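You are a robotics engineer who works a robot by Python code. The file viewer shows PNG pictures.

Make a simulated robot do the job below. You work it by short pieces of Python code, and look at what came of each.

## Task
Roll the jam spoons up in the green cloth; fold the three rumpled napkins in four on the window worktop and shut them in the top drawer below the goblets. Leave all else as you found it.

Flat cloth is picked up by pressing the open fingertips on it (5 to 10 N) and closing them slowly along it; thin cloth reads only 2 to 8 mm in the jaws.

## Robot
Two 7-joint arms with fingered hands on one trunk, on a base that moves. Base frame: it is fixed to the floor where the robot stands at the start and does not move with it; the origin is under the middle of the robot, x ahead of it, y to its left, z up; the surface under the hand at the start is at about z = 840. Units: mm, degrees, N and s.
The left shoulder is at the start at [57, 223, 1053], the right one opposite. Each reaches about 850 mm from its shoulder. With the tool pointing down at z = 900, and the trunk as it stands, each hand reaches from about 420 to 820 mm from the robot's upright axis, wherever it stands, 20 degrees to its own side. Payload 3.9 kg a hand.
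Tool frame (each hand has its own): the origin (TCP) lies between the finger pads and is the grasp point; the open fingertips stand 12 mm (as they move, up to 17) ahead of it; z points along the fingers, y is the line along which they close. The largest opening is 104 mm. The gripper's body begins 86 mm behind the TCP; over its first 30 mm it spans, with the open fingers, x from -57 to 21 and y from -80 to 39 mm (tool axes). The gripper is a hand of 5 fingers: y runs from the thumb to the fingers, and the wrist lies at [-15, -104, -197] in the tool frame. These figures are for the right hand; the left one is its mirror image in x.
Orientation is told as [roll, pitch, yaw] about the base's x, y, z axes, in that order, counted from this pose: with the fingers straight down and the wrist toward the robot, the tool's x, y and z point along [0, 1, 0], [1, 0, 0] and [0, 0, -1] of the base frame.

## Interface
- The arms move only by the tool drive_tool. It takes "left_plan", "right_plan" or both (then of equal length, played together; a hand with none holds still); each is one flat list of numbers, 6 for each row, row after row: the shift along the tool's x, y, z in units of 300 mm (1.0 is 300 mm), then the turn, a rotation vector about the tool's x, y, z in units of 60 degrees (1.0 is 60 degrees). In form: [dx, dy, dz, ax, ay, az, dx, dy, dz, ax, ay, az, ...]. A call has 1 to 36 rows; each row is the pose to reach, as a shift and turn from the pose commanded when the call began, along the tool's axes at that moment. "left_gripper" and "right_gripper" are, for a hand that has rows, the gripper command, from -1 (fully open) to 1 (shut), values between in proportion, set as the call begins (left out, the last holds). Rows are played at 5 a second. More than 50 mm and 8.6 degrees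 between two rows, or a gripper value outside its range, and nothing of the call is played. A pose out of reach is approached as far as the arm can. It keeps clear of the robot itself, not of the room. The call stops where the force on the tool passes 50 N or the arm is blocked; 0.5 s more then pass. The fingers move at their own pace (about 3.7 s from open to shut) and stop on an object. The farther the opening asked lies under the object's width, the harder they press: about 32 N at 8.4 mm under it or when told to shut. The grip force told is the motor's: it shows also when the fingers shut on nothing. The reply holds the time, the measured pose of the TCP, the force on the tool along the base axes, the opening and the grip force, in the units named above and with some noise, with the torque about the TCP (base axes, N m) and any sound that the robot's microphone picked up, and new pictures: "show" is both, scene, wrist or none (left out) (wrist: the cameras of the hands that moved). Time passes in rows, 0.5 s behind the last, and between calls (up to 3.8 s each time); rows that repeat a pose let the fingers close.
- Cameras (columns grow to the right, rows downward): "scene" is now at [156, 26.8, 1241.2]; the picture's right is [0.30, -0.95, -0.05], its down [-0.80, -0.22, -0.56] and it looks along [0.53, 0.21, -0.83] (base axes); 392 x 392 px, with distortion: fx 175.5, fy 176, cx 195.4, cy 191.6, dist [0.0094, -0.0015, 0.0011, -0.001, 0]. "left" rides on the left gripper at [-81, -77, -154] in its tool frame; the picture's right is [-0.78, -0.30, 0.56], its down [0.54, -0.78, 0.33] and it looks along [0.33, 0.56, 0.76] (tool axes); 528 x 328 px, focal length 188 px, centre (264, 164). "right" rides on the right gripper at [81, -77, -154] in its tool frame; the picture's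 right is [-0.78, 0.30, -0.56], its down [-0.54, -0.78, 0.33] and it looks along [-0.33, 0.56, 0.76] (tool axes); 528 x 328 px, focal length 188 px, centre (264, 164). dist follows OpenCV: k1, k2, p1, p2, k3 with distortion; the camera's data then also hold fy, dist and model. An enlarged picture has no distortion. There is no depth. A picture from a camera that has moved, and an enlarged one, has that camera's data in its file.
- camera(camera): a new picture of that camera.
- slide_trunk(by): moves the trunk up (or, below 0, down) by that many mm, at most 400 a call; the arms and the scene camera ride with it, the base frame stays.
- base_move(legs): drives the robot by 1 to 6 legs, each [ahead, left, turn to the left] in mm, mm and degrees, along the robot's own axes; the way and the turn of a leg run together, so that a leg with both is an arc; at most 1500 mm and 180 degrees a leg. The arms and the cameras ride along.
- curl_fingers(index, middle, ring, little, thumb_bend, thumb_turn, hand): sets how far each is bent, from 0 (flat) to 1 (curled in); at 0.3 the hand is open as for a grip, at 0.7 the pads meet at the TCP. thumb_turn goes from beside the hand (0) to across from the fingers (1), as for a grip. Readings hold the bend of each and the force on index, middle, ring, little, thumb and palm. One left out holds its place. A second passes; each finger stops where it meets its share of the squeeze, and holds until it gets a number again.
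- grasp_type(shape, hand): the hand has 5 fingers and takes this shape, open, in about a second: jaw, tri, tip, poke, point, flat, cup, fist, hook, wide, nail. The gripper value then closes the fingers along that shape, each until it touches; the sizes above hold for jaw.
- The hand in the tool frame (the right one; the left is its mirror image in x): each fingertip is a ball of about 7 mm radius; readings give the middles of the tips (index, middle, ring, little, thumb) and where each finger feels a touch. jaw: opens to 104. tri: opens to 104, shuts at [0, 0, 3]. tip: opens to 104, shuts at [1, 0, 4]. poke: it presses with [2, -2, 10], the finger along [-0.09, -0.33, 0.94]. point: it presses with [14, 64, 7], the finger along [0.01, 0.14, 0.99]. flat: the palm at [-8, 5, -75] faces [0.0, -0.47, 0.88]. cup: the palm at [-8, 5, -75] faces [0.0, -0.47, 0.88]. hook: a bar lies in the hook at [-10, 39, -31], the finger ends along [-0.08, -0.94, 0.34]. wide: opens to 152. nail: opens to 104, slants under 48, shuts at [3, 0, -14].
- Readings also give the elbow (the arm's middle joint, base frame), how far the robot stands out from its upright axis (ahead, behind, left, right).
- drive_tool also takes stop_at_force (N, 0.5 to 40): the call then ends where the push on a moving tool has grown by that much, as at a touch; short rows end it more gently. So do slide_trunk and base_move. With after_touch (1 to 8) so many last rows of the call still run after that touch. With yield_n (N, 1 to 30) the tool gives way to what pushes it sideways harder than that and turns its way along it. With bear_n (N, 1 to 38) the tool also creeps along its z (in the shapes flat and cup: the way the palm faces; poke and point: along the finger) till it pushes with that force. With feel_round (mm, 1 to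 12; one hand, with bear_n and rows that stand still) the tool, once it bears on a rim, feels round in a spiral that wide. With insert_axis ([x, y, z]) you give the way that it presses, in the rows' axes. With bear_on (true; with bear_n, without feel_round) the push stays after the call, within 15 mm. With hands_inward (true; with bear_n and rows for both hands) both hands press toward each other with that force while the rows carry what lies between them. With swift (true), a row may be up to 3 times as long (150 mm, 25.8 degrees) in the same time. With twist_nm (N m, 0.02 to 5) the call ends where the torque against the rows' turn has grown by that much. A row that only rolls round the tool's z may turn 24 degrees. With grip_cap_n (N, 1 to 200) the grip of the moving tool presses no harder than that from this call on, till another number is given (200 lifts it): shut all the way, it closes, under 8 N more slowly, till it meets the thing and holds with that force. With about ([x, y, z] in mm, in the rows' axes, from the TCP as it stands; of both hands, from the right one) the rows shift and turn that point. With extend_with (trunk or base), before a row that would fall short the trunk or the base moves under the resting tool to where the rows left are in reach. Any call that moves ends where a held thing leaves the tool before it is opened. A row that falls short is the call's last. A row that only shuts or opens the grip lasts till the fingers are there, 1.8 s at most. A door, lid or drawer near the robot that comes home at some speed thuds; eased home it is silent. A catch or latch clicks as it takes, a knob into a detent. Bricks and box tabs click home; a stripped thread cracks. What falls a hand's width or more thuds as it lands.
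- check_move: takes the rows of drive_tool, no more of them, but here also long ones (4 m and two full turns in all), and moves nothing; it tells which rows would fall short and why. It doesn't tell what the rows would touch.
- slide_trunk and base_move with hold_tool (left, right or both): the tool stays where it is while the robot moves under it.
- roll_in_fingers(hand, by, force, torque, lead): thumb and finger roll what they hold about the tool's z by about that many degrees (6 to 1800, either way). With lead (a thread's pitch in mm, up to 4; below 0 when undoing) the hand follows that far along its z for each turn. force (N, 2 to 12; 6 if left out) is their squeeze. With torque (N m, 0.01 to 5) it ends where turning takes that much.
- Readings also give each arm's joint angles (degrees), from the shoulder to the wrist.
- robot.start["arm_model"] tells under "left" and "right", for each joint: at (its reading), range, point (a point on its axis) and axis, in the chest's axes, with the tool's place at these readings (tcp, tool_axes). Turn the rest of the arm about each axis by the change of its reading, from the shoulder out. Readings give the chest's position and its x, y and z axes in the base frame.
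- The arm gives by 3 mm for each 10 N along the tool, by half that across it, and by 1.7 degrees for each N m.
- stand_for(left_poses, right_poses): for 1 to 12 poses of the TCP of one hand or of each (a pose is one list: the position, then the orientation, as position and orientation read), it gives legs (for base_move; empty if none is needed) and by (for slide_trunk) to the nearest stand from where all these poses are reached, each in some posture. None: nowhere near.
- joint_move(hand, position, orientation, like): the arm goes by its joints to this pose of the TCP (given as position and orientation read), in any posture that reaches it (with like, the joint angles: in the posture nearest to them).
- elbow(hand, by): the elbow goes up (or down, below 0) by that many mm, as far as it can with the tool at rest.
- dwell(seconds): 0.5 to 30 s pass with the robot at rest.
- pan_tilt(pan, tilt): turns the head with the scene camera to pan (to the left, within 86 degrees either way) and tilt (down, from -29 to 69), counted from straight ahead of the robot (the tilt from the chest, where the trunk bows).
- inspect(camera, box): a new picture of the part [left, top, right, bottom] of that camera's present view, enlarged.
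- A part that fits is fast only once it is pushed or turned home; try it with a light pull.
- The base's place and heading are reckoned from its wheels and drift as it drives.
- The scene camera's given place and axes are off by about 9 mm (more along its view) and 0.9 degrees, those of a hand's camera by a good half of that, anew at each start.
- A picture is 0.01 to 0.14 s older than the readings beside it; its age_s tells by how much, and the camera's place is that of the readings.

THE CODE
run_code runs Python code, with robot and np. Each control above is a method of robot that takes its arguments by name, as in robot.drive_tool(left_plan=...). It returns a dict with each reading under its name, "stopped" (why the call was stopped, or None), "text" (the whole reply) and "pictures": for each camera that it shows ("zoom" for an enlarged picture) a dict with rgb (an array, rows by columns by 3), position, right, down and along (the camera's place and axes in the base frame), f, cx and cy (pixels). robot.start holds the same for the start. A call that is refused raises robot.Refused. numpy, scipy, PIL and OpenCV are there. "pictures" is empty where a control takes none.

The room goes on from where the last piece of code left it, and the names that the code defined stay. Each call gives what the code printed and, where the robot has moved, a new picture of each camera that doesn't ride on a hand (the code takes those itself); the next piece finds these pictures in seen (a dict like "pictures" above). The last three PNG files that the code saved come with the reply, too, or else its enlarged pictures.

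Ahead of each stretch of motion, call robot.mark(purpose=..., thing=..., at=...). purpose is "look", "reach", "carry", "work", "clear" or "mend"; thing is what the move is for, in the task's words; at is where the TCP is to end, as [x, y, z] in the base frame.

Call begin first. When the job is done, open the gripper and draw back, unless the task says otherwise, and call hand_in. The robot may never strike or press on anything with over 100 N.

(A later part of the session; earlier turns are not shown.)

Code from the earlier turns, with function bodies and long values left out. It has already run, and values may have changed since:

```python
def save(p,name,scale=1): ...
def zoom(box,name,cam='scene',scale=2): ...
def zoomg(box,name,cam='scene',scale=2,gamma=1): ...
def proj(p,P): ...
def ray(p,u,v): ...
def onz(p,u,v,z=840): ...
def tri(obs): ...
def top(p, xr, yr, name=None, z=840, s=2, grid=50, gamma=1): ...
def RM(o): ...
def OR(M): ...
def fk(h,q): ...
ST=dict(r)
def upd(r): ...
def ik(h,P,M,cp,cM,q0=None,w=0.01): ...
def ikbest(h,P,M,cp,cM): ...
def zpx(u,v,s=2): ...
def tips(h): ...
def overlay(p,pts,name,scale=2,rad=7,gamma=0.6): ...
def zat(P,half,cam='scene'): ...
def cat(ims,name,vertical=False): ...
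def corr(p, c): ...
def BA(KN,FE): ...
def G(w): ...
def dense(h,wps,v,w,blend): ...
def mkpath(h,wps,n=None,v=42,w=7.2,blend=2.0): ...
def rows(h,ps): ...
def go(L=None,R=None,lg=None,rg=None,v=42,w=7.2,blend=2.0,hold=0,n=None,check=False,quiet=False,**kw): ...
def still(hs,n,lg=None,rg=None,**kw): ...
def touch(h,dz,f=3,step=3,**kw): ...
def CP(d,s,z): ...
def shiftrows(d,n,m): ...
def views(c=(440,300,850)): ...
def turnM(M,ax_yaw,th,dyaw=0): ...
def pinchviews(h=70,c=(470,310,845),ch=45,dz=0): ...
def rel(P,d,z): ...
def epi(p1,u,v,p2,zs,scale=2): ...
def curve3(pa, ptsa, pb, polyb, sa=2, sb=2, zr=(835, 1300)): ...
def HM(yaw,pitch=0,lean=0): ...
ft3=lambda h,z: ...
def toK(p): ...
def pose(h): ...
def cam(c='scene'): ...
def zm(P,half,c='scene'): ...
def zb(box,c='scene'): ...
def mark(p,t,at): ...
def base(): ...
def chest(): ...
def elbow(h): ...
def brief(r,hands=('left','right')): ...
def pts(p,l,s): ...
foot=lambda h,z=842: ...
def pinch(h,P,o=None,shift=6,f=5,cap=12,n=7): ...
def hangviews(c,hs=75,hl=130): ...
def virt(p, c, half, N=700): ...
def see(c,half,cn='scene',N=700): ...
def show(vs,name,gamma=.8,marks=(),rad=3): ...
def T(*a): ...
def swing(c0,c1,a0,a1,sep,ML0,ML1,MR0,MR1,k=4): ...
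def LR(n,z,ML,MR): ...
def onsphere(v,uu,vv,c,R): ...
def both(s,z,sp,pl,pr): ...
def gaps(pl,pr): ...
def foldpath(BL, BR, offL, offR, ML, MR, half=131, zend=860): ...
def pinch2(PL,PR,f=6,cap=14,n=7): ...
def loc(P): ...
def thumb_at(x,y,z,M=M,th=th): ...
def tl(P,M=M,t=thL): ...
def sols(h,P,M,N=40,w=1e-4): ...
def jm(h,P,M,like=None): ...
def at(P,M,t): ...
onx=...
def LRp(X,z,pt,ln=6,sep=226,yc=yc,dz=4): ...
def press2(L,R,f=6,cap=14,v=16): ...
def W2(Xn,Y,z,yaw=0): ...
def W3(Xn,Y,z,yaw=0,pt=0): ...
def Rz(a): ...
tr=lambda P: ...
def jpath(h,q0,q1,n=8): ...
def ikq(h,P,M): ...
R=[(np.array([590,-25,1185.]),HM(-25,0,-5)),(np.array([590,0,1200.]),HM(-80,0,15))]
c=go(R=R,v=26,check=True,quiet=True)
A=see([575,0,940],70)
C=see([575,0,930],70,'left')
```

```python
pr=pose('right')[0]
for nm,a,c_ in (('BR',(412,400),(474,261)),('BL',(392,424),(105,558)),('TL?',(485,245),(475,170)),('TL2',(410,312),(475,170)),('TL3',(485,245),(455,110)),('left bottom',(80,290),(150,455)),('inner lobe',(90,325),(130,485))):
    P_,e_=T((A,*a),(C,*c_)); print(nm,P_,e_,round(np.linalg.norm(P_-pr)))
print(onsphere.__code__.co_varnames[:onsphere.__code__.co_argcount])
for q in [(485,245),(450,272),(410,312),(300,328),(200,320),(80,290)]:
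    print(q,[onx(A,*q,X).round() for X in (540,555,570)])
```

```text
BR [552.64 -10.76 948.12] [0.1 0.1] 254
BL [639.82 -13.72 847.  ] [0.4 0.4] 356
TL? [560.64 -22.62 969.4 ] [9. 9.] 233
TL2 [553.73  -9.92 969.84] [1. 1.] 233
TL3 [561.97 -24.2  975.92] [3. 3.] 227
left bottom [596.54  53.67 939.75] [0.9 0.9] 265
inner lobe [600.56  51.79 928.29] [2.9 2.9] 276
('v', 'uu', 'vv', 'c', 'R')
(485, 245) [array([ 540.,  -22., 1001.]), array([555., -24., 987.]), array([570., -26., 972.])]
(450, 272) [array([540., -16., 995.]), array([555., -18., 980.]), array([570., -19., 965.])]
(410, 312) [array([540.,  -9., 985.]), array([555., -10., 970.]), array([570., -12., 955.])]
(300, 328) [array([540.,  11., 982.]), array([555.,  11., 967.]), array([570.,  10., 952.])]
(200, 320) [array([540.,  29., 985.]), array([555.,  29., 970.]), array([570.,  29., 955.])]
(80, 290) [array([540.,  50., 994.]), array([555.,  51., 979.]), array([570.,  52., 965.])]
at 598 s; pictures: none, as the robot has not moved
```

```python
for P in ([520,-20,1205],[560,-20,1205]):
  for o in ((100,0,0),(120,0,0),(130,0,-15),(130,0,15),(140,0,0)):
    print('R',P,o,ikq('right',P,HM(*o)))
for P in ([430,-120,1130],[430,170,870],[430,30,950]):
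  for o in ((90,0,-45),(90,0,-65),(90,25,-50)):
    print('R',P,o,ikq('right',P,HM(*o)))
for P in ([660,-120,1130],[660,-60,1130],[660,170,870]):
  for o in ((-90,0,-10),(-90,-20,0),(-70,0,0)):
    print('L',P,o,ikq('left',P,HM(*o)))
```

```text
R [520, -20, 1205] (100, 0, 0) [109.  24. -71.  68. 124. -94. -44.] err 0.0 margin 21 elbow [ 359. -301. 1255.]
R [520, -20, 1205] (120, 0, 0) [ 111.   18.  -76.   56.  132. -104.  -66.] err 0.0 margin 11 elbow [ 367. -265. 1268.]
R [520, -20, 1205] (130, 0, -15) [108.  24. -70.  67. 129. -98. -77.] err 0.0 margin 17 elbow [ 361. -299. 1251.]
R [520, -20, 1205] (130, 0, 15) [ 123.    6. -114.   40.  162. -113.  -82.] err 16.9 margin 2 elbow [ 354. -200. 1321.]
R [520, -20, 1205] (140, 0, 0) [ 120.   10. -100.   43.  151. -113.  -93.] err 0.0 margin 2 elbow [ 359. -219. 1310.]
R [560, -20, 1205] (100, 0, 0) [110.  18. -73.  54. 123. -97. -52.] err 0.0 margin 18 elbow [ 369. -268. 1261.]
R [560, -20, 1205] (120, 0, 0) [ 112.    9.  -76.   36.  128. -111.  -75.] err 0.0 margin 4 elbow [ 374. -216. 1274.]
R [560, -20, 1205] (130, 0, -15) [ 109.   18.  -72.   52.  128. -102.  -85.] err 0.0 margin 13 elbow [ 370. -265. 1259.]
R [560, -20, 1205] (130, 0, 15) [ 122.    3. -117.   31.  162. -113.  -87.] err 36.7 margin 2 elbow [ 359. -182. 1313.]
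R [560, -20, 1205] (140, 0, 0) [ 122.    3. -117.   31.  162. -113. -103.] err 15.6 margin 2 elbow [ 357. -186. 1317.]
R [430, -120, 1130] (90, 0, -45) [ 90.  70. -58. 138.  89. -59. -32.] err 0.0 margin 6 elbow [ 193. -485. 1169.]
R [430, -120, 1130] (90, 0, -65) [ 130.   78. -108.  142.   78.  -34.  -37.] err 27.4 margin 2 elbow [ 137. -499. 1210.]
R [430, -120, 1130] (90, 25, -50) [113.  58. -77. 139.  83. -76. -31.] err 0.0 margin 5 elbow [ 244. -449. 1234.]
R [430, 170, 870] (90, 0, -45) [ 50.  11. -80. 116.  10. -68.  -9.] err 0.0 margin 28 elbow [ 310. -228.  946.]
R [430, 170, 870] (90, 0, -65) [ 39.  12. -83. 116. -19. -63. -14.] err 0.0 margin 28 elbow [ 263. -231.  903.]
R [430, 170, 870] (90, 25, -50) [ 70.  -1. -95. 108.  23. -85.  -8.] err 0.0 margin 22 elbow [ 368. -159. 1032.]
R [430, 30, 950] (90, 0, -45) [ 63.  38. -75. 138.  30. -66.  -8.] err 0.0 margin 6 elbow [ 303. -370. 1033.]
R [430, 30, 950] (90, 0, -65) [ 41.  36. -70. 142.  -1. -64. -21.] err 0.0 margin 2 elbow [ 242. -362.  951.]
R [430, 30, 950] (90, 25, -50) [ 92.  23. -99. 134.  39. -80.  -0.] err 0.0 margin 10 elbow [ 376. -294. 1154.]
L [660, -120, 1130] (-90, 0, -10) [106. -19. -70.   7. 112. -81. -55.] err 55.3 margin 4 elbow [ 365.  137. 1237.]
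L [660, -120, 1130] (-90, -20, 0) [101. -17. -47.   7. 103. -76. -67.] err 13.9 margin 5 elbow [ 376.  154. 1221.]
L [660, -120, 1130] (-70, 0, 0) [108. -21. -86.   8. 117. -72. -39.] err 14.9 margin 2 elbow [ 358.  126. 1245.]
L [660, -60, 1130] (-90, 0, -10) [106. -15. -66.   7. 108. -87. -58.] err 41.3 margin 5 elbow [ 374.  162. 1240.]
L [660, -60, 1130] (-90, -20, 0) [101. -11. -45.   8. 101. -82. -69.] err 2.2 margin 6 elbow [ 384.  183. 1222.]
L [660, -60, 1130] (-70, 0, 0) [106. -14. -65.  15.  95. -79. -40.] err 0.1 margin 9 elbow [ 375.  167. 1241.]
L [660, 170, 870] (-90, 0, -10) [ 83.   5. -71.   7. 108. -88. -87.] err 9.0 margin 5 elbow [ 396.  270. 1111.]
L [660, 170, 870] (-90, -20, 0) [ 70.  15. -42.  25. 101. -86. -92.] err 0.0 margin 23 elbow [ 374.  336. 1054.]
L [660, 170, 870] (-70, 0, 0) [ 72.  26. -64.  56.  93. -67. -49.] err 0.0 margin 48 elbow [ 359.  390. 1062.]
at 598 s; pictures: none, as the robot has not moved
```

```python
mark('mend','purple napkin',[520,-25,1210])
R=[(np.array([570,-10,1210.]),HM(-20,0,12)),(np.array([545,-20,1210.]),HM(45,0,8)),(np.array([520,-25,1210.]),HM(105,0,2))]
L=[(np.array([605,110,1010.]),HM(-35,0,-62))]
c=go(L=L,R=R,v=26,check=True,quiet=True)
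if 'every row' in c['text']:
    r=go(L=L,R=R,v=26,hold=3,lg=G(20))
    A=see([530,-20,1010],190); C=see([535,-15,1000],120,'left'); B=see([530,-20,980],110,'right')
    show([A],'a.png',0.55); show([C],'b.png',0.5); show([B],'c.png',0.55)
    print(ST['right_joint angles'],ST['left_joint angles'])
else: print(c['text'])
```

```text
28 rows; right hand would fall short: row 27, 28 (row 27: joint 3, 6 at its end (1 is at the shoulder); short by 2.0 mm and 128.0 degrees; another posture of the arm reaches the last pose; with extend_with the robot looks for a place from which the rows are in reach)
left fingertips at the last pose, as now bent (base frame): [[-181.0, 597.0, 1016.0], [-188.0, 602.0, 1000.0], [-254.0, 603.0, 1014.0], [-265.0, 607.0, 1007.0], [-205.0, 561.0, 1009.0]]
right fingertips at the last pose, as now bent (base frame): [[-50.0, 508.0, 1207.0], [-57.0, 525.0, 1206.0], [-59.0, 544.0, 1274.0], [-62.0, 556.0, 1280.0], [-45.0, 519.0, 1206.0]]
right hand would fall short: row 27, 28 (row 27: joint 3, 6 at its end (1 is at the shoulder); short by 2.0 mm and 128.0 degrees; another posture of the arm reaches the last pose; with extend_with the robot looks for a place from which the rows are in reach)
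left fingertips at the last pose, as now bent (base frame): [[-181.0, 597.0, 1016.0], [-188.0, 602.0, 1000.0], [-254.0, 603.0, 1014.0], [-265.0, 607.0, 1007.0], [-205.0, 561.0, 1009.0]]
right fingertips at the last pose, as now bent (base frame): [[-50.0, 508.0, 1207.0], [-57.0, 525.0, 1206.0], [-59.0, 544.0, 1274.0], [-62.0, 556.0, 1280.0], [-45.0, 519.0, 1206.0]]
at 598 s; pictures: scene
```

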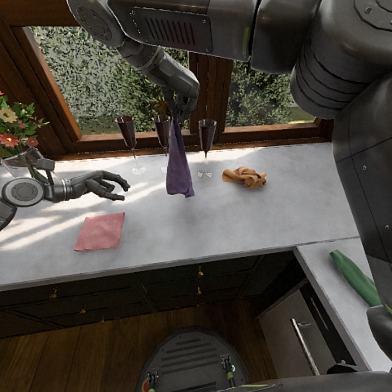

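```python
R=[(np.array([570,-10,1210.]),HM(-20,0,12)),(np.array([548,-20,1210.]),HM(35,0,8))]
c=go(R=R,v=26,w=8.4,check=True,quiet=True)
if 'every row' in c['text']:
    r=go(R=R,v=26,w=8.4)
    A0=see([548,-20,1010],190); C0=see([548,-20,1000],120,'left')
    R=[(np.array([520,-25,1210.]),HM(105,0,2))]
    c=go(L=L,R=R,v=26,w=8.4,check=True,quiet=True)
    if 'every row' in c['text']:
        r=go(L=L,R=R,v=26,w=8.4,hold=3,lg=G(20))
        A=see([530,-20,1010],190); C=see([535,-15,1000],120,'left'); B=see([530,-20,980],110,'right')
        show([A0,A],'a.png',0.55); show([C0,C],'b.png',0.5); show([B],'c.png',0.55)
        print(ST['right_joint angles'],ST['left_joint angles'])
    else: print(c['text'])
else: print(c['text'])
```

```text
16 rows; every row is in reach
right fingertips at the last pose, as now bent (base frame): [[-69.0, 539.0, 1208.0], [-56.0, 552.0, 1205.0], [-33.0, 565.0, 1271.0], [-23.0, 573.0, 1276.0], [-57.0, 539.0, 1207.0]]
t 601.3 stopped: None
  right [ 547.47  -19.89 1210.5 ] [ 8.2  0.  34.8] F [ 0.49 -0.07 -0.1 ] w 0.0 gf 12.1 gap 11.5 elbow [ 322. -346. 1292.]
11 rows; every row is in reach
left fingertips at the last pose, as now bent (base frame): [[-181.0, 597.0, 1016.0], [-188.0, 602.0, 1000.0], [-254.0, 603.0, 1014.0], [-265.0, 607.0, 1007.0], [-205.0, 561.0, 1009.0]]
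right fingertips at the last pose, as now bent (base frame): [[-48.0, 509.0, 1206.0], [-58.0, 524.0, 1205.0], [-59.0, 545.0, 1274.0], [-63.0, 556.0, 1280.0], [-47.0, 521.0, 1206.0]]
t 605.1 stopped: None
  left [ 604.72  109.74 1009.9 ] [-61.9  -0.2 -35. ] F [-0.18 -1.19  0.3 ] w 18.6 gf 0.0 gap 35.2 elbow [ 337.  412. 1039.]
  right [ 519.95  -25.53 1210.2 ] [  2.2  -0.  104.9] F [ 0.48 -0.17  0.  ] w 0.0 gf 12.1 gap 11.5 elbow [ 364. -289. 1258.]
[109.5, 21.6, -70.5, 62.8, 126.1, -99.4, -48.6] [65.0, 30.2, -47.3, 64.2, 117.0, -70.3, 4.5]
at 605 s; pictures: scene, a.png, b.png, c.png
```

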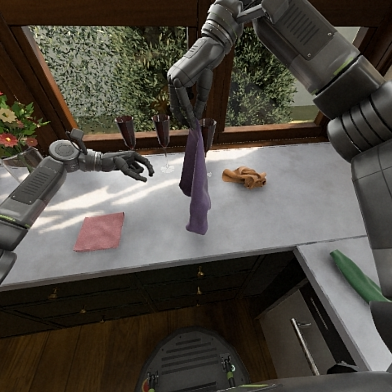

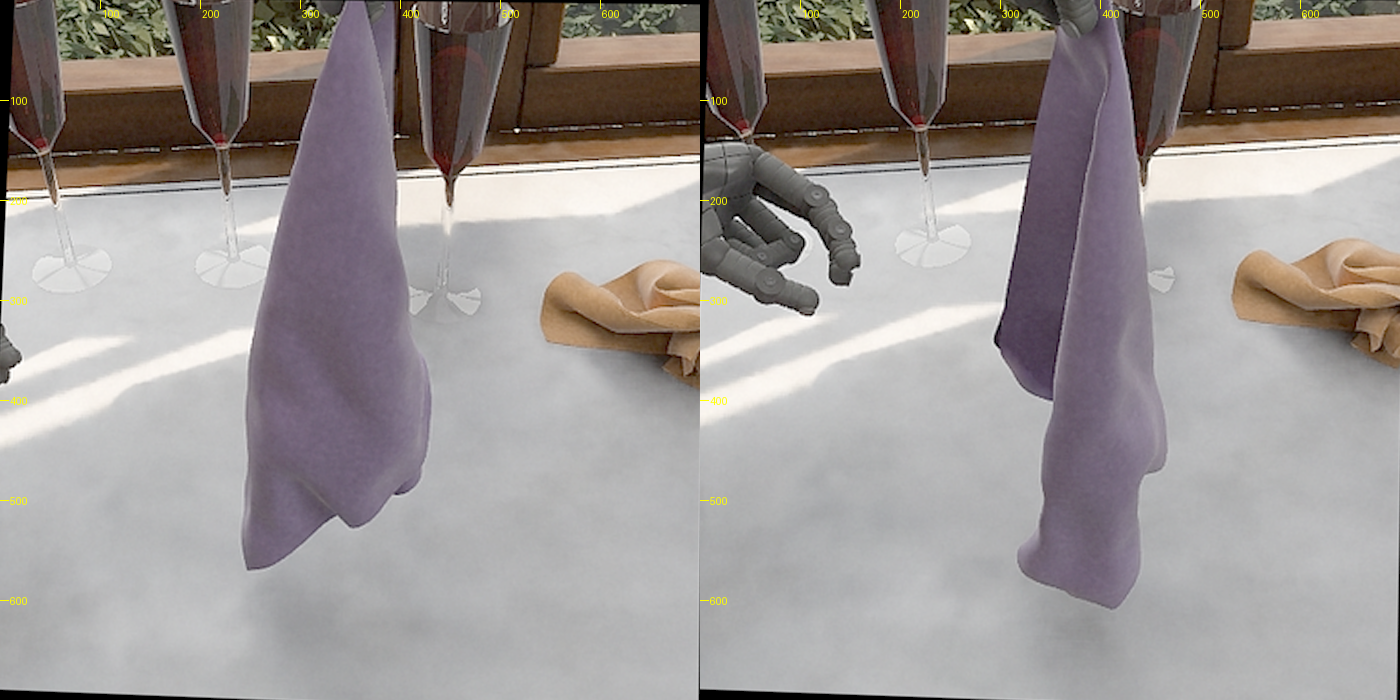

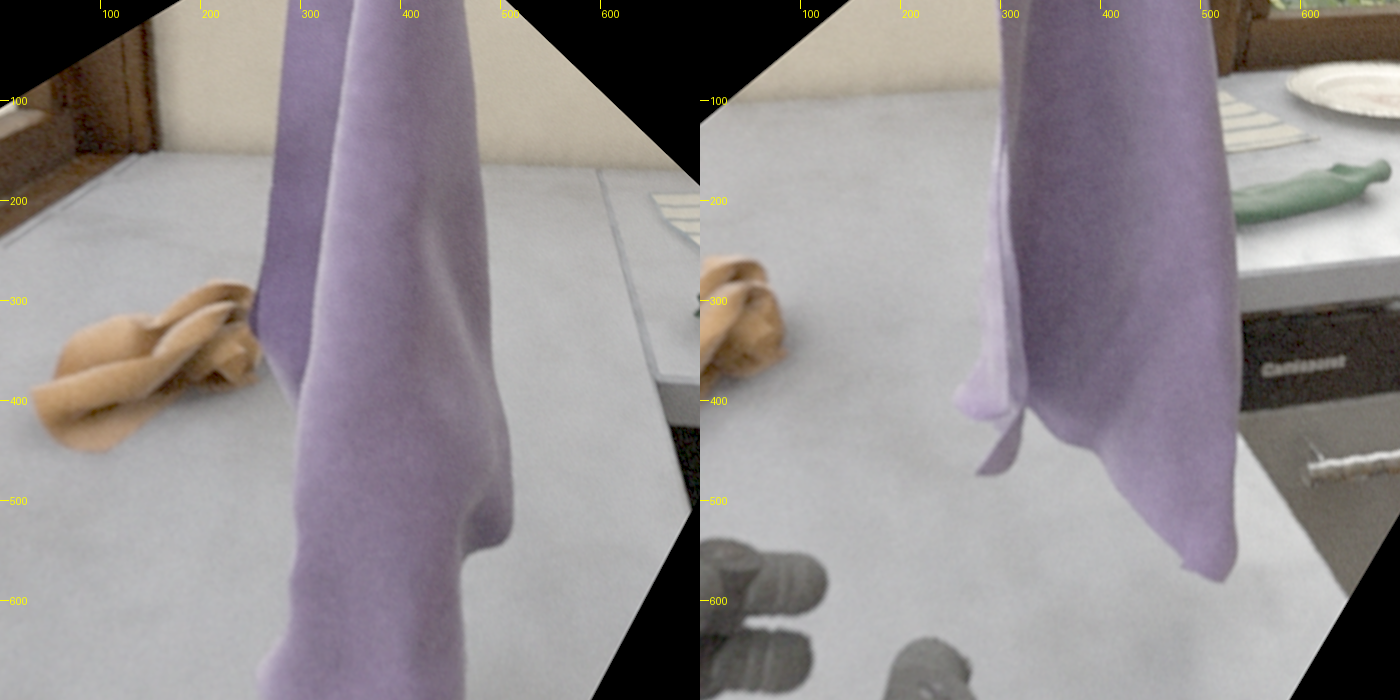

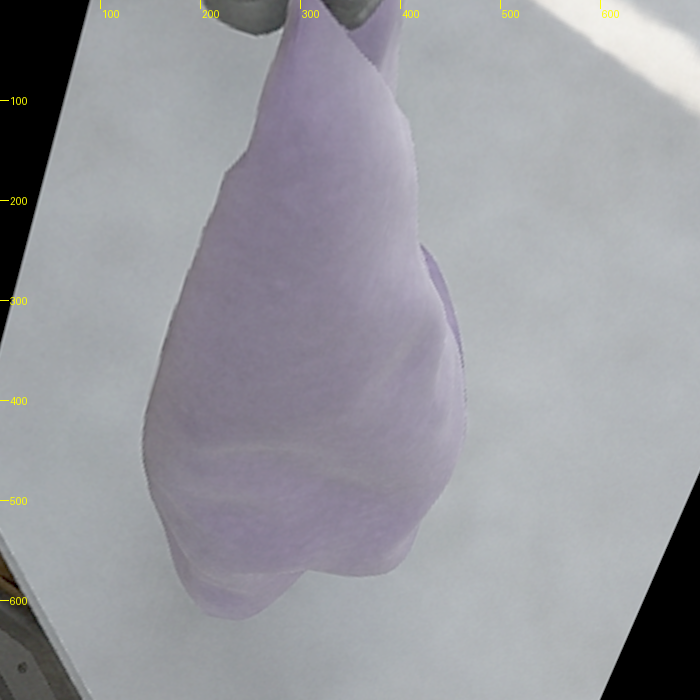

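```python
A=see([555,-5,975],50); C=see([555,-5,975],45,'left'); C2=see([545,-15,1080],75,'left')
show([A],'a.png',0.45); show([C],'b.png',0.5); show([C2],'c.png',0.5)
```

```text
at 606 s; pictures: a.png, b.png, c.png
```

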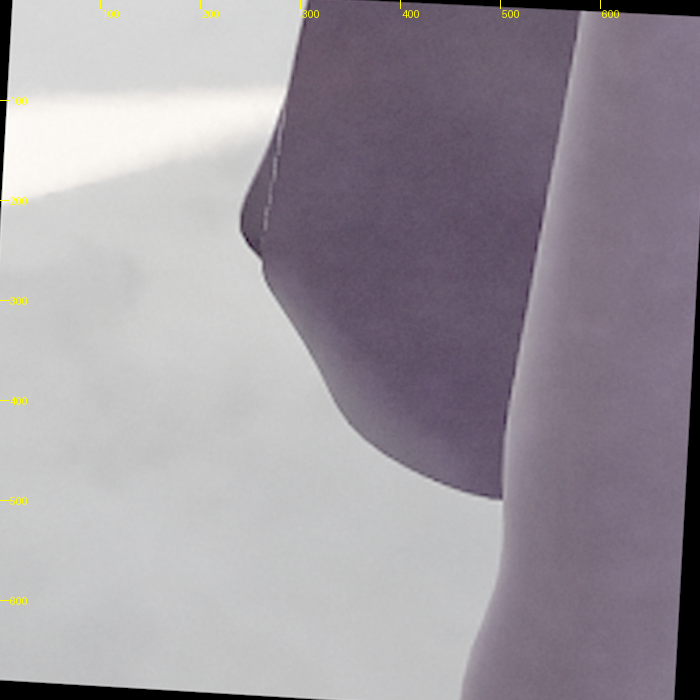

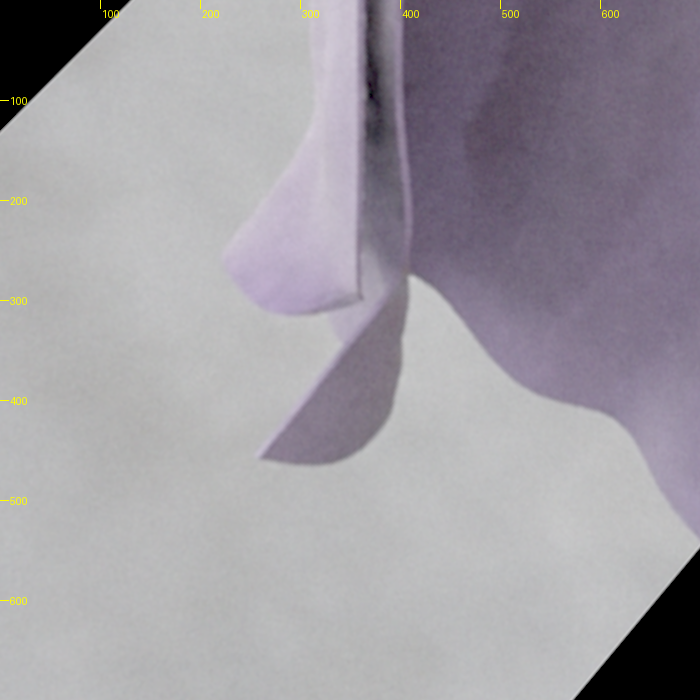

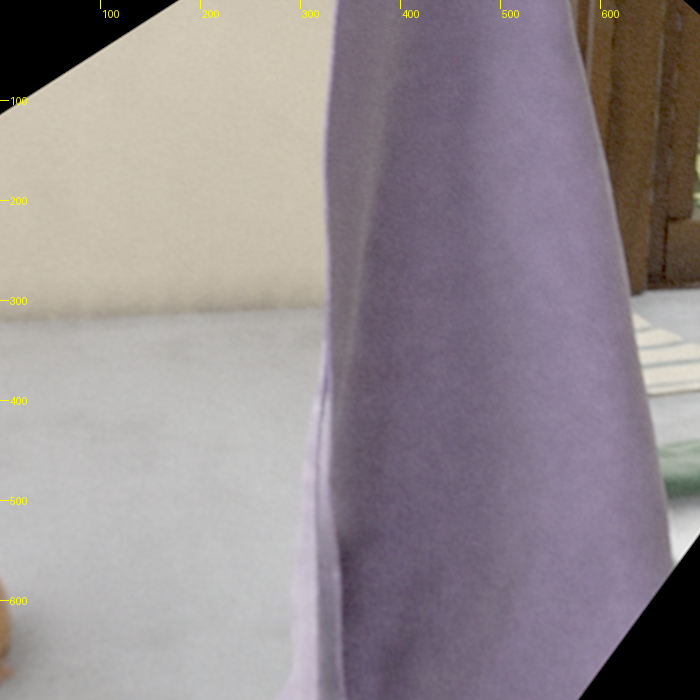

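```python
A3=see([545,-15,1080],110)
show([A3],'a.png',0.5)
print('BR',T((A,262,262),(C,260,458)),'TL',T((A,242,215),(C,224,258)))
```

```text
BR (array([570.65,   8.7 , 973.8 ]), array([3.8, 3.8])) TL (array([568.85,   7.24, 994.73]), array([4.6, 4.6]))
at 606 s; pictures: a.png
```

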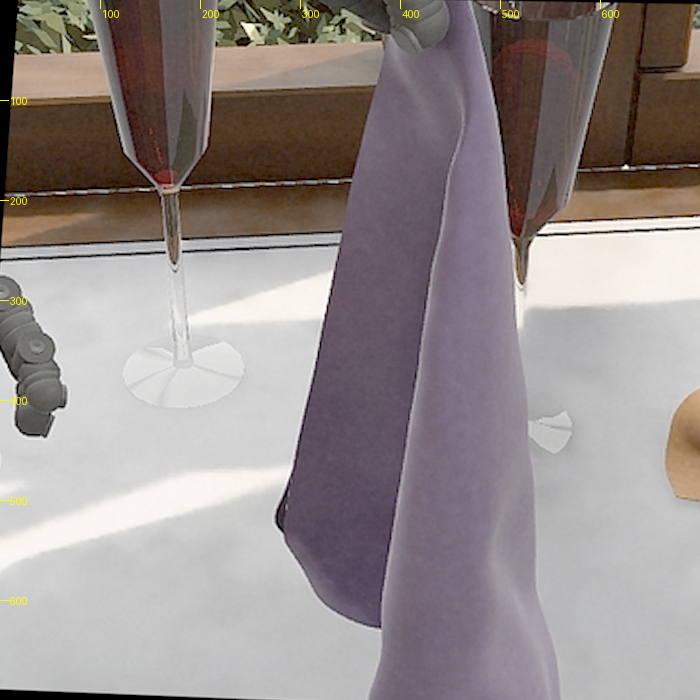

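```python
ee=curve3(A3,[(380,60),(366,120),(350,190),(335,260),(320,335),(305,415),(292,480),(285,530)],C2,[(345,-150),(337,0),(327,130),(326,250),(329,350),(332,480),(343,580),(345,700),(350,800),(352,900)],1,1,(960,1200))
for P_,e_ in ee: print(P_.round(1),round(float(e_),1))
print(C2['position'])
for q in [(430,290),(400,480)]: print(onx(A3,*q,500))
for o in ((-25,0,-75),(-15,0,-75),(-25,0,-85)):
    print(o,ikq('left',[543,-20,1075],HM(*o)))
```

```text
[ 544.4  -23.4 1179.7] 0.6
[ 546.   -19.8 1160.3] 1.2
[ 548.7  -15.5 1135.9] 0.5
[ 550.2  -11.1 1110.5] 1.4
[ 550.9   -6.2 1082. ] 0.5
[ 550.6   -0.9 1050.1] 1.1
[ 549.6    4.1 1023. ] 0.7
[ 549.4    7.  1000.4] 0.9
[ 590.47  235.87 1156.56]
[ 500.    -32.69 1132.36]
[ 500.    -25.79 1064.13]
(-25, 0, -75) [ 53.  23. -39.  93.  94. -52.  42.] err 0.0 margin 46 elbow [322. 375. 979.]
(-15, 0, -75) [ 54.  28. -45. 102.  80. -41.  61.] err 0.0 margin 42 elbow [313. 405. 987.]
(-25, 0, -85) [ 47.  19. -33.  91.  98. -51.  39.] err 0.0 margin 42 elbow [304. 356. 948.]
at 606 s; pictures: none, as the robot has not moved
```

```python
Ml=HM(-23,0,-88); Pe=np.array([550.3,-10.2,1103.])
Pp=Pe+Ml[:,2]*13-Ml[:,1]*6
mark('mend','purple napkin',list(Pp))
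L=[(Pp-Ml[:,2]*70+[0,0,-15],Ml),(Pp-Ml[:,2]*32,Ml)]
c=go(L=L,v=24,check=True,quiet=True)
c2=go(L=L+[(Pp,Ml)],v=24,check=True,quiet=True)
if 'every row' in c2['text']:
    r=go(L=L,v=24,lg=G(16))
    C=see(Pe,45,'left'); A=see(Pe,70); B=see(Pe,50,'right')
    show([C,A],'a.png',0.5,marks=[Pe]); show([B],'b.png',0.5,marks=[Pe])
    print(tips('left'))
```

```text
9 rows; every row is in reach
left fingertips at the last pose, as now bent (base frame): [[-82.0, 559.0, 1113.0], [-83.0, 559.0, 1095.0], [-147.0, 551.0, 1081.0], [-154.0, 552.0, 1070.0], [-92.0, 527.0, 1104.0]]
10 rows; every row is in reach
left fingertips at the last pose, as now bent (base frame): [[-52.0, 551.0, 1112.0], [-52.0, 551.0, 1094.0], [-116.0, 543.0, 1080.0], [-123.0, 544.0, 1069.0], [-62.0, 519.0, 1103.0]]
t 607.8 stopped: None
  left [ 551.81   10.2  1104.3 ] [-88.2   0.1 -23.1] F [-0.23 -1.58  0.2 ] w 15.9 gf 0.2 gap 32.6 elbow [ 313.  421. 1003.]
[[ 563.1    -0.33 1112.41]
 [ 563.84    0.47 1095.54]
 [ 566.76   64.71 1082.66]
 [ 569.43   71.81 1070.89]
 [ 535.21   13.84 1103.13]]
at 608 s; pictures: scene, a.png, b.png
```

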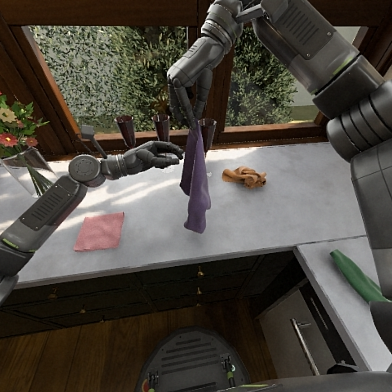

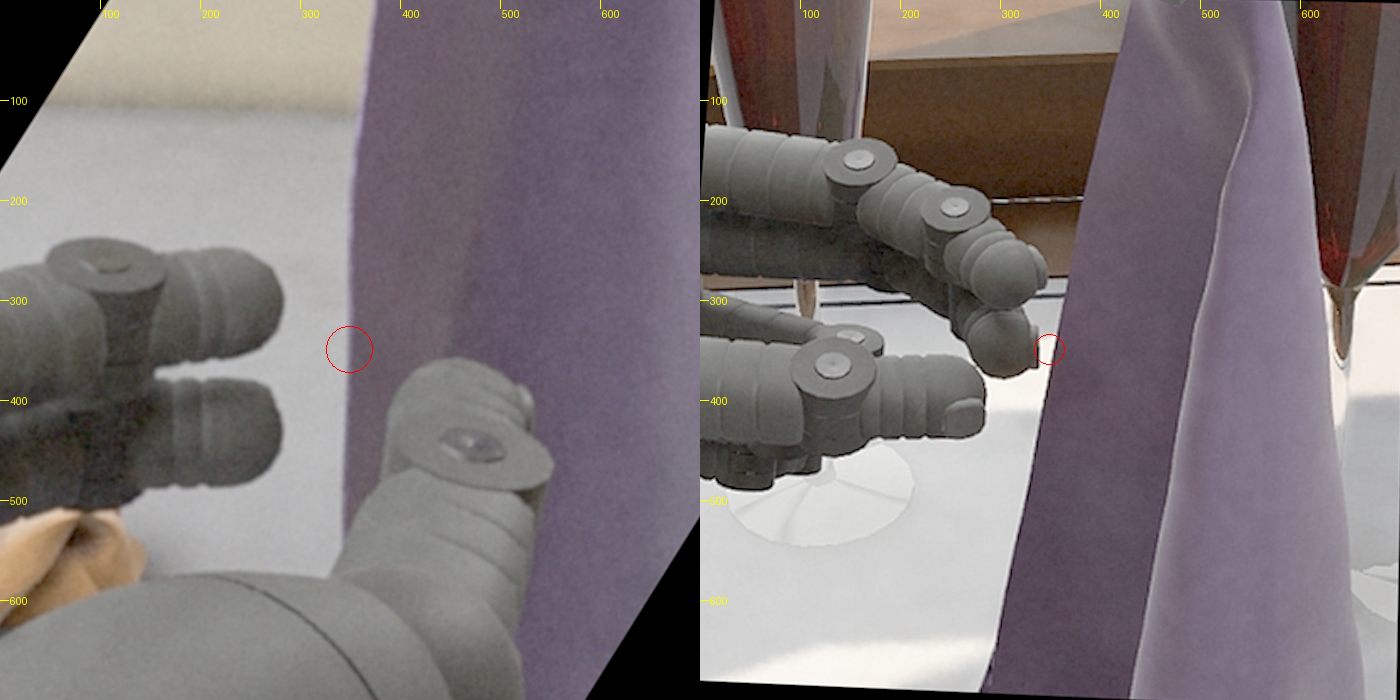

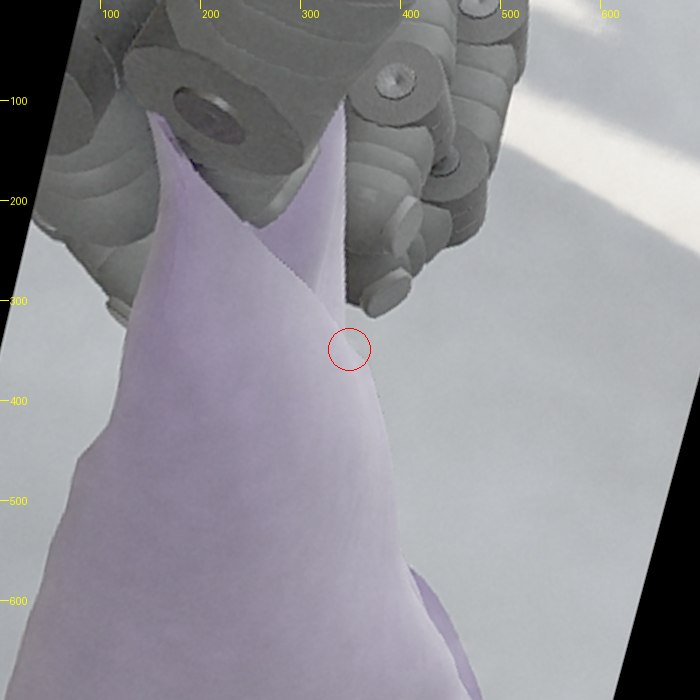

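```python
Pp=Pe+Ml[:,2]*14-Ml[:,1]*8
r=go(L=[(Pp,Ml)],v=12)
C=see(Pp,45,'left'); A=see(Pp,70)
r=still(['left'],7,lg=1,grip_cap_n=2)
C2=see(Pp,45,'left'); A2=see(Pp,70)
show([C,A],'a.png',0.5); show([C2,A2],'b.png',0.5)
print(tips('left'),r['left_finger forces'])
```

```text
t 609.2 stopped: None
  left [ 537.26  -19.9  1102.1 ] [-88.2   0.1 -23.1] F [-0.32 -1.47  0.2 ] w 15.9 gf 0.1 gap 32.6 elbow [ 319.  414. 1006.]
t 611.4 stopped: None
  left [ 537.29  -19.7  1102.2 ] [-88.2   0.1 -23.1] F [-0.33 -1.57  1.  ] w 0.0 gf 2.5 gap 14.7 elbow [ 319.  414. 1006.]
[[ 538.04  -25.09 1110.55]
 [ 538.11  -26.64 1094.5 ]
 [ 555.41   37.43 1078.87]
 [ 557.3    44.21 1066.99]
 [ 527.62  -21.19 1100.95]] [0.0, 0.0, 0.0, 0.0, 0.0, 0.0]
at 612 s; pictures: scene, a.png, b.png
```

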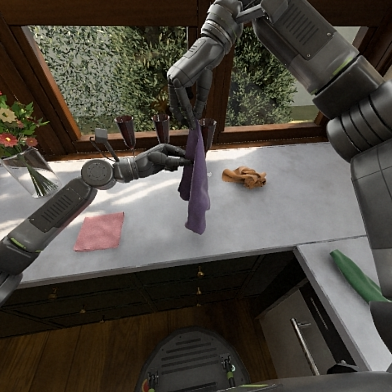

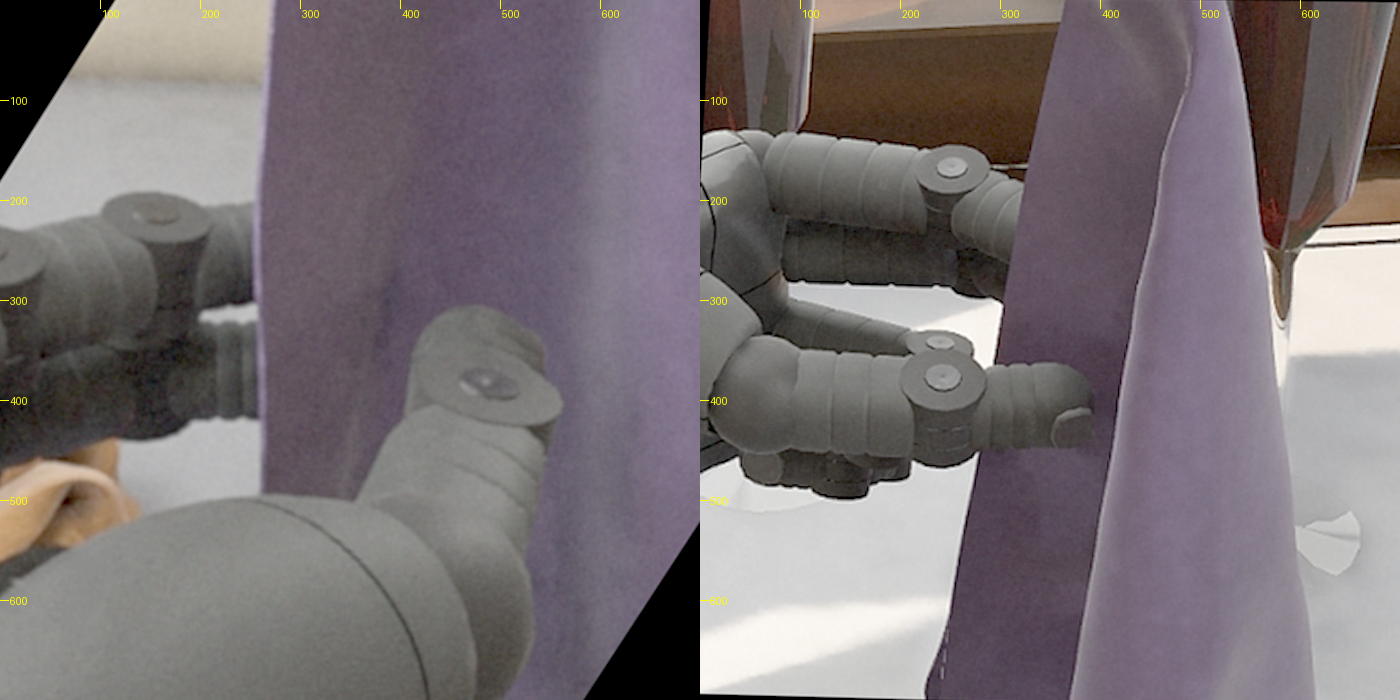

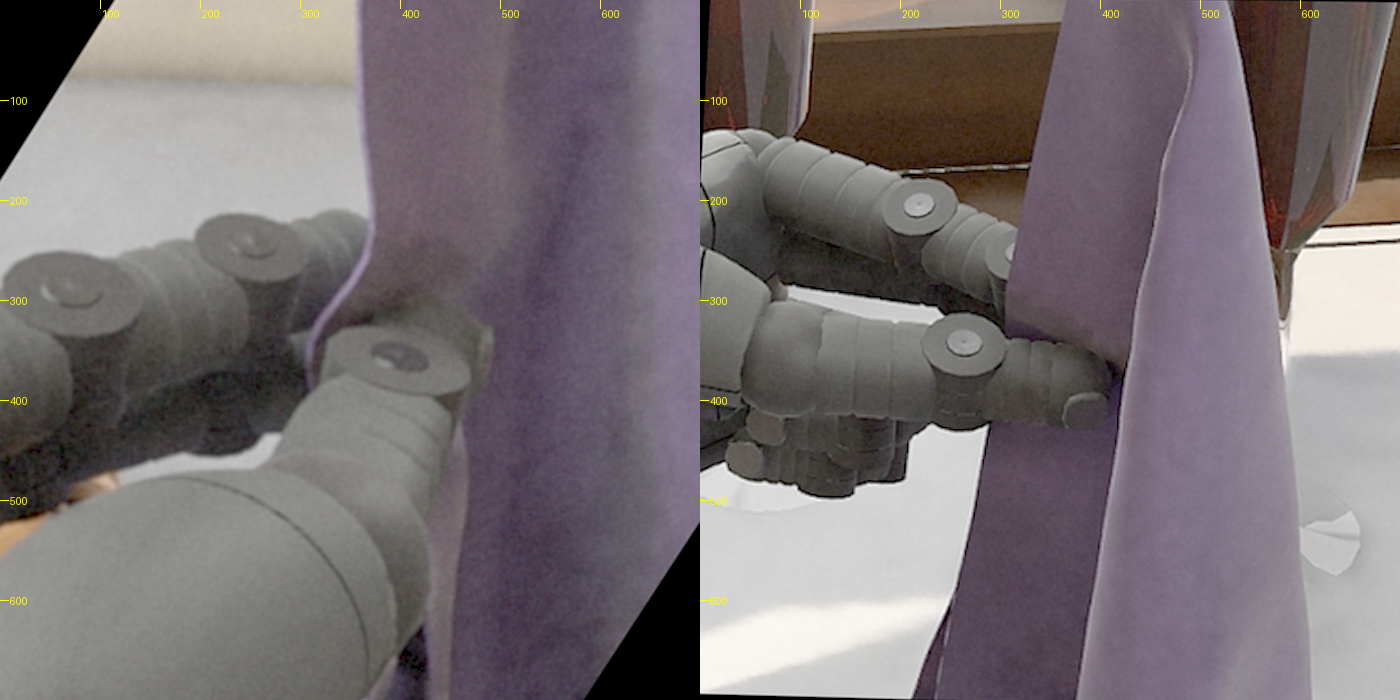

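```python
r=still(['right'],1,grip_cap_n=24)
pr=tips('right')[[0,1,4]].mean(0)
u=np.array([0.19,0.36,-0.913]); u/=np.linalg.norm(u)
Ml=HM(-25,0,-68)
mark('mend','purple napkin',list(pr+u*170))
L=[(pr+u*106-Ml[:,2]*4,Ml),(pr+u*170-Ml[:,2]*4,Ml)]
c=go(L=L,v=8,check=True,quiet=True)
if 'every row' in c['text']:
    r=go(L=L,v=8,stop_at_force=7)
    P=pose('left')[0]
    C=see(P,60,'left'); A=see(P+[0,0,-10],130)
    show([C,A],'a.png',0.5)
    print(np.linalg.norm(tips('left')[[0,1,4]].mean(0)-pr),ST['right_finger_force'],ST['right_wrist_force'])
```

```text
t 612.5 stopped: None
  right [ 520.29  -25.28 1209.7 ] [  2.2   0.  105. ] F [ 0.59 -0.09 -0.8 ] w 0.0 gf 23.5 gap 11.4 elbow [ 364. -288. 1257.]
15 rows; every row is in reach
left fingertips at the last pose, as now bent (base frame): [[-113.0, 542.0, 1059.0], [-117.0, 545.0, 1043.0], [-183.0, 554.0, 1051.0], [-193.0, 556.0, 1043.0], [-119.0, 533.0, 1049.0]]
t 615.4 stopped: stopped in row 9 (left hand): the force on the tool changed by as much as was asked; the commanded pose now lies on the row's line, as far along as the tool got
  left [ 542.09   19.01 1103.8 ] [-67.8  -0.1 -25.2] F [-0.41 -2.06  1.6 ] w 0.0 gf 2.1 gap 14.0 elbow [ 330.  442. 1065.]
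111.21175310393868 24.5 [-0.7, 0.4, -1.3]
at 616 s; pictures: scene, a.png
```

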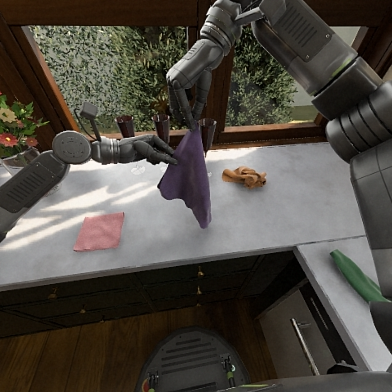

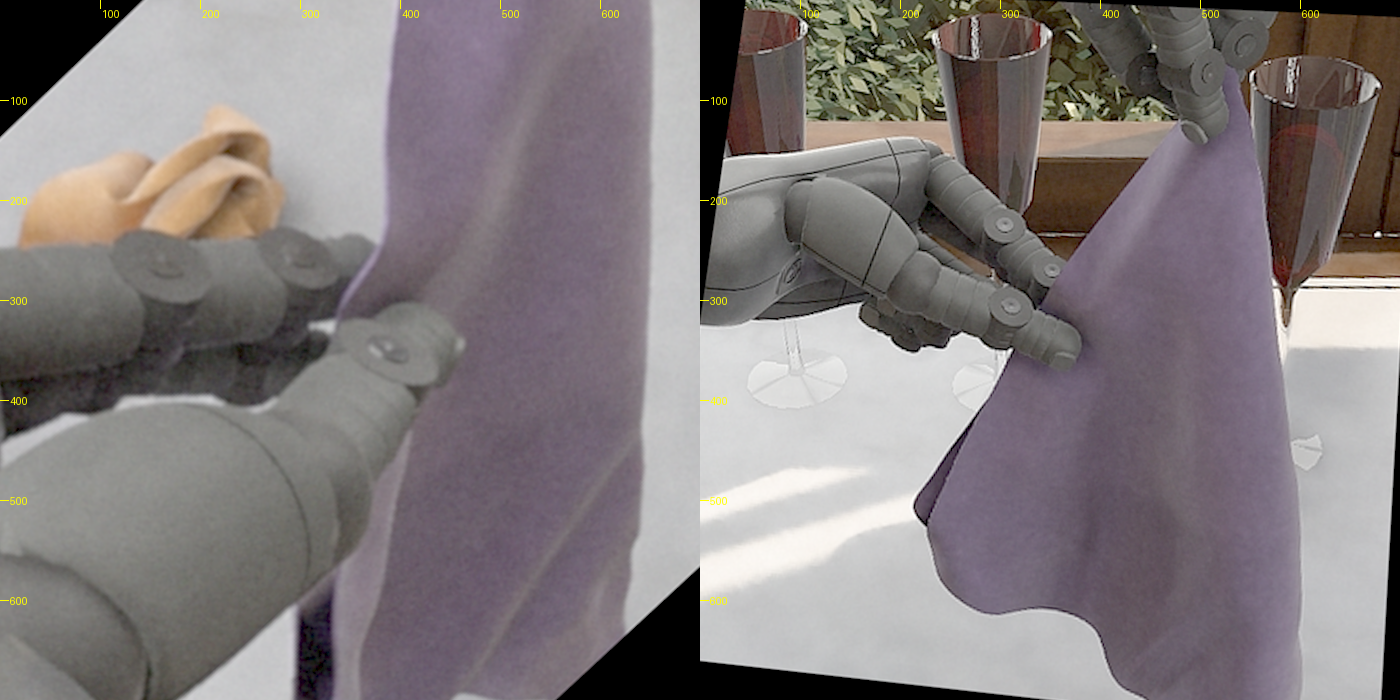

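```python
r=still(['left'],2,grip_cap_n=1)
L=[(pr+u*150-Ml[:,2]*4,Ml)]
r=go(L=L,v=4,stop_at_force=12)
P=pose('left')[0]
C=see(P,60,'left'); A=see(P+[0,0,-10],130)
show([C,A],'a.png',0.5)
print(np.linalg.norm(tips('left')[[0,1,4]].mean(0)-pr),ST['right_finger_force'],ST['right_wrist_force'])
```

```text
t 617.6 stopped: None
  left [ 542.09   19.01 1103.9 ] [-67.9  -0.2 -25.2] F [-0.29 -1.98  1.4 ] w 0.0 gf 1.4 gap 16.0 elbow [ 330.  442. 1065.]
t 620.3 stopped: None
  left [ 548.88   31.45 1074.  ] [-68.    0.1 -24.9] F [-1.52 -4.83  7.9 ] w 0.0 gf 1.0 gap 16.6 elbow [ 321.  446. 1049.]
143.69175508645077 24.6 [-3.8, 1.3, -7.6]
at 621 s; pictures: scene, a.png
```

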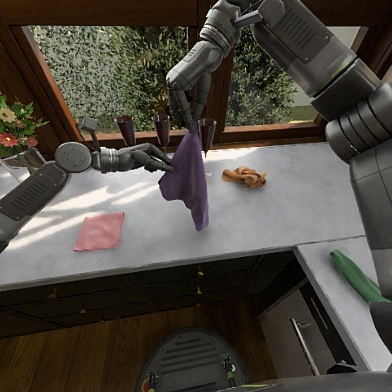

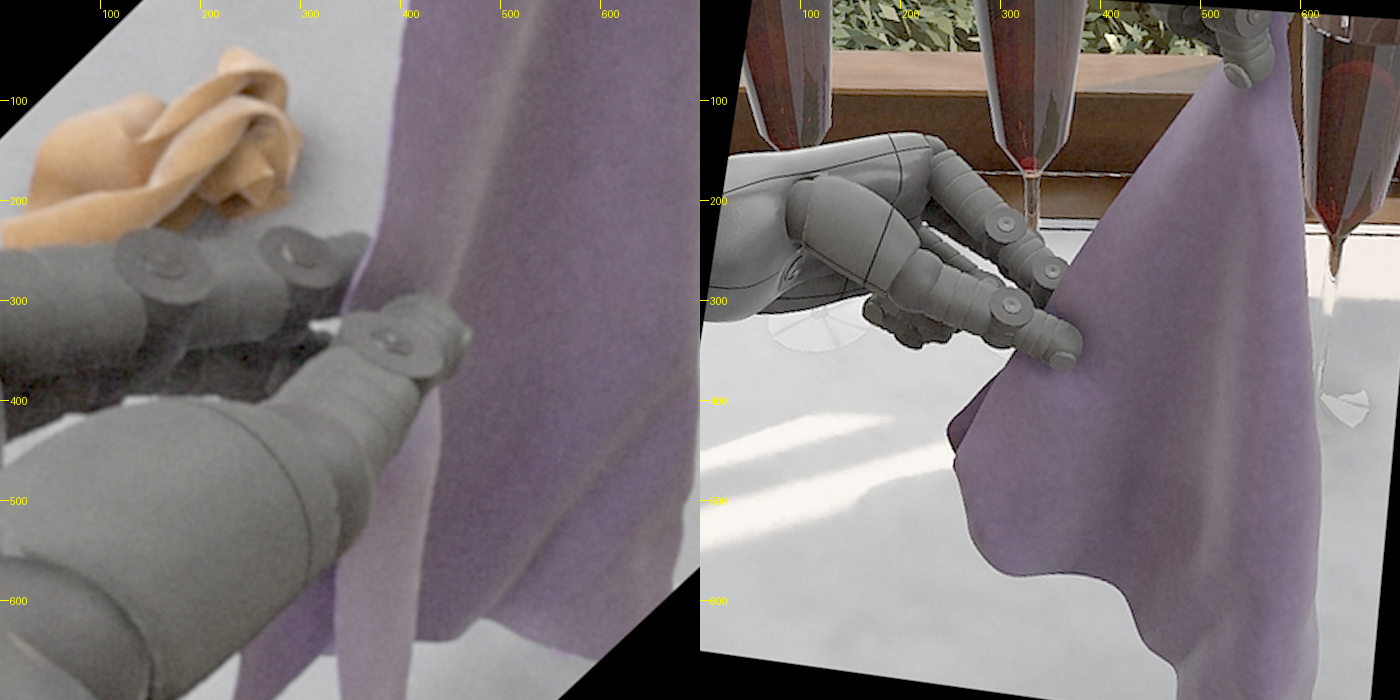

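```python
r=still(['left'],2,lg=G(22),grip_cap_n=12)
P=pose('left')[0]
mark('mend','purple napkin',[520,-25,1208])
L=[(P+[10,35,-10],HM(-25,0,-68)),(np.array([590,95,1000.]),HM(-28,0,-72))]
R=[(np.array([520,-25,1208.]),HM(105,0,-32))]
c=go(L=L,R=R,v=20,w=5,check=True,quiet=True)
if 'every row' in c['text']:
    r=go(L=L,R=R,v=20,w=5,hold=3)
    A=see([530,-20,1010],190); C=see([535,-15,990],110,'left'); B=see([530,-20,980],110,'right')
    show([A],'a.png',0.55); show([C],'b.png',0.5); show([B],'c.png',0.55)
else: print(c['text'])
```

```text
t 623.6 stopped: None
  left [ 548.72   30.37 1075.7 ] [-68.1   0.2 -24.9] F [-0.36 -1.06  0.3 ] w 20.8 gf 0.1 gap 39.6 elbow [ 321.  445. 1049.]
9 rows; every row is in reach
left fingertips at the last pose, as now bent (base frame): [[-171.0, 585.0, 1002.0], [-176.0, 587.0, 985.0], [-243.0, 584.0, 989.0], [-252.0, 587.0, 980.0], [-187.0, 552.0, 994.0]]
right fingertips at the last pose, as now bent (base frame): [[-50.0, 510.0, 1198.0], [-57.0, 525.0, 1210.0], [-42.0, 507.0, 1276.0], [-44.0, 514.0, 1287.0], [-50.0, 519.0, 1205.0]]
t 626.2 stopped: None
  left [591.34  97.16 994.8 ] [-71.7  -0.2 -27.8] F [-0.4  -1.36  0.4 ] w 21.1 gf 0.1 gap 38.5 elbow [ 308.  430. 1005.]
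  right [ 519.54  -25.57 1207.4 ] [-32.   -0.2 104.9] F [ 0.68 -0.2  -0.5 ] w 0.0 gf 23.3 gap 10.8 elbow [ 326. -376. 1227.]
at 627 s; pictures: scene, a.png, b.png, c.png
```

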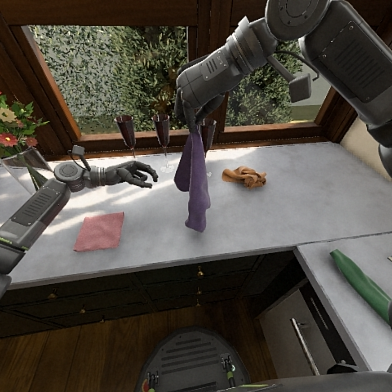

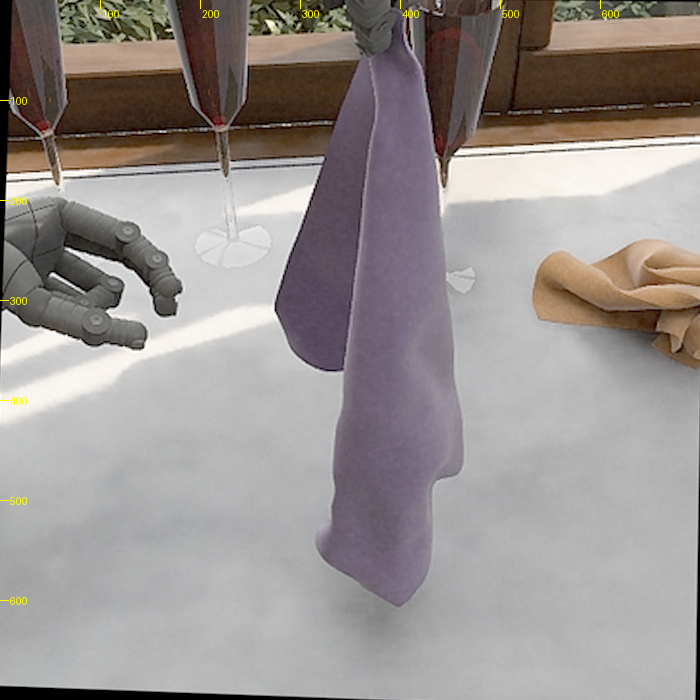

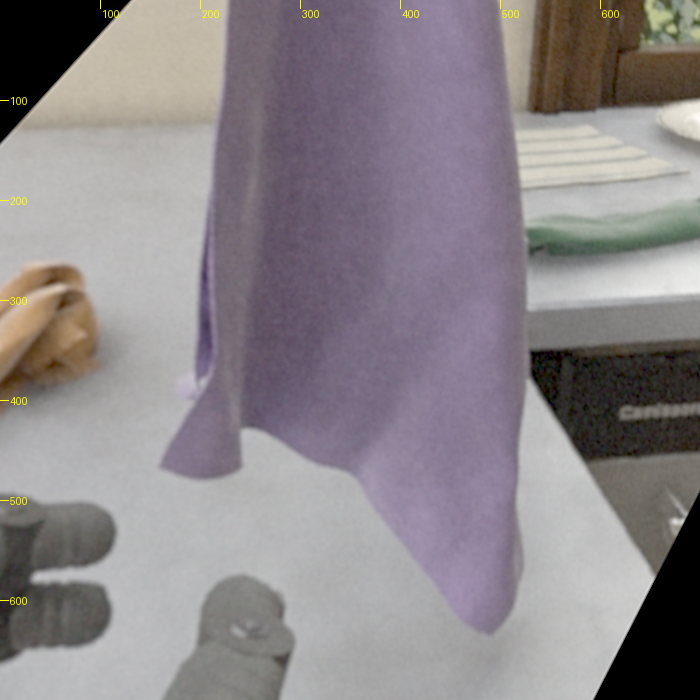

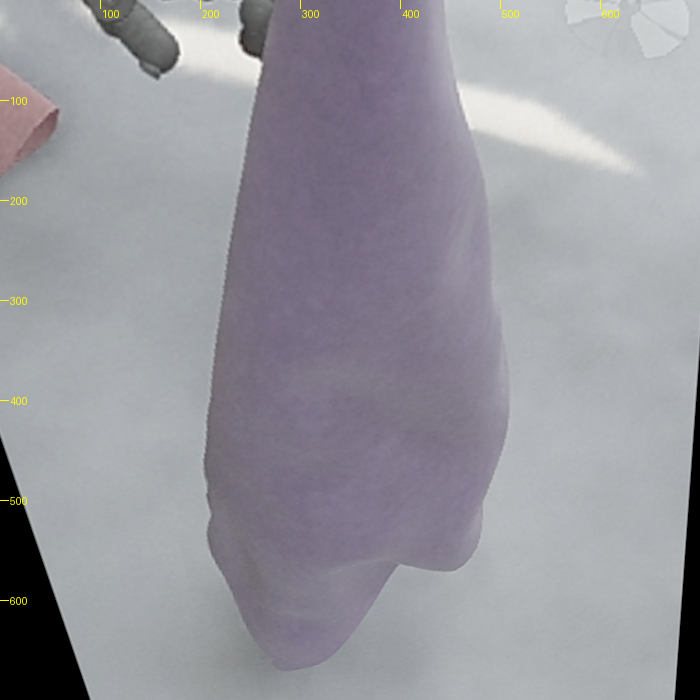

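```python
A=see([570,0,990],50); C=see([570,0,985],42,'left')
show([A],'a.png',0.42); show([C],'b.png',0.5); print(C['position'])
```

```text
[ 572.47  241.17 1123.17]
at 631 s; pictures: a.png, b.png
```

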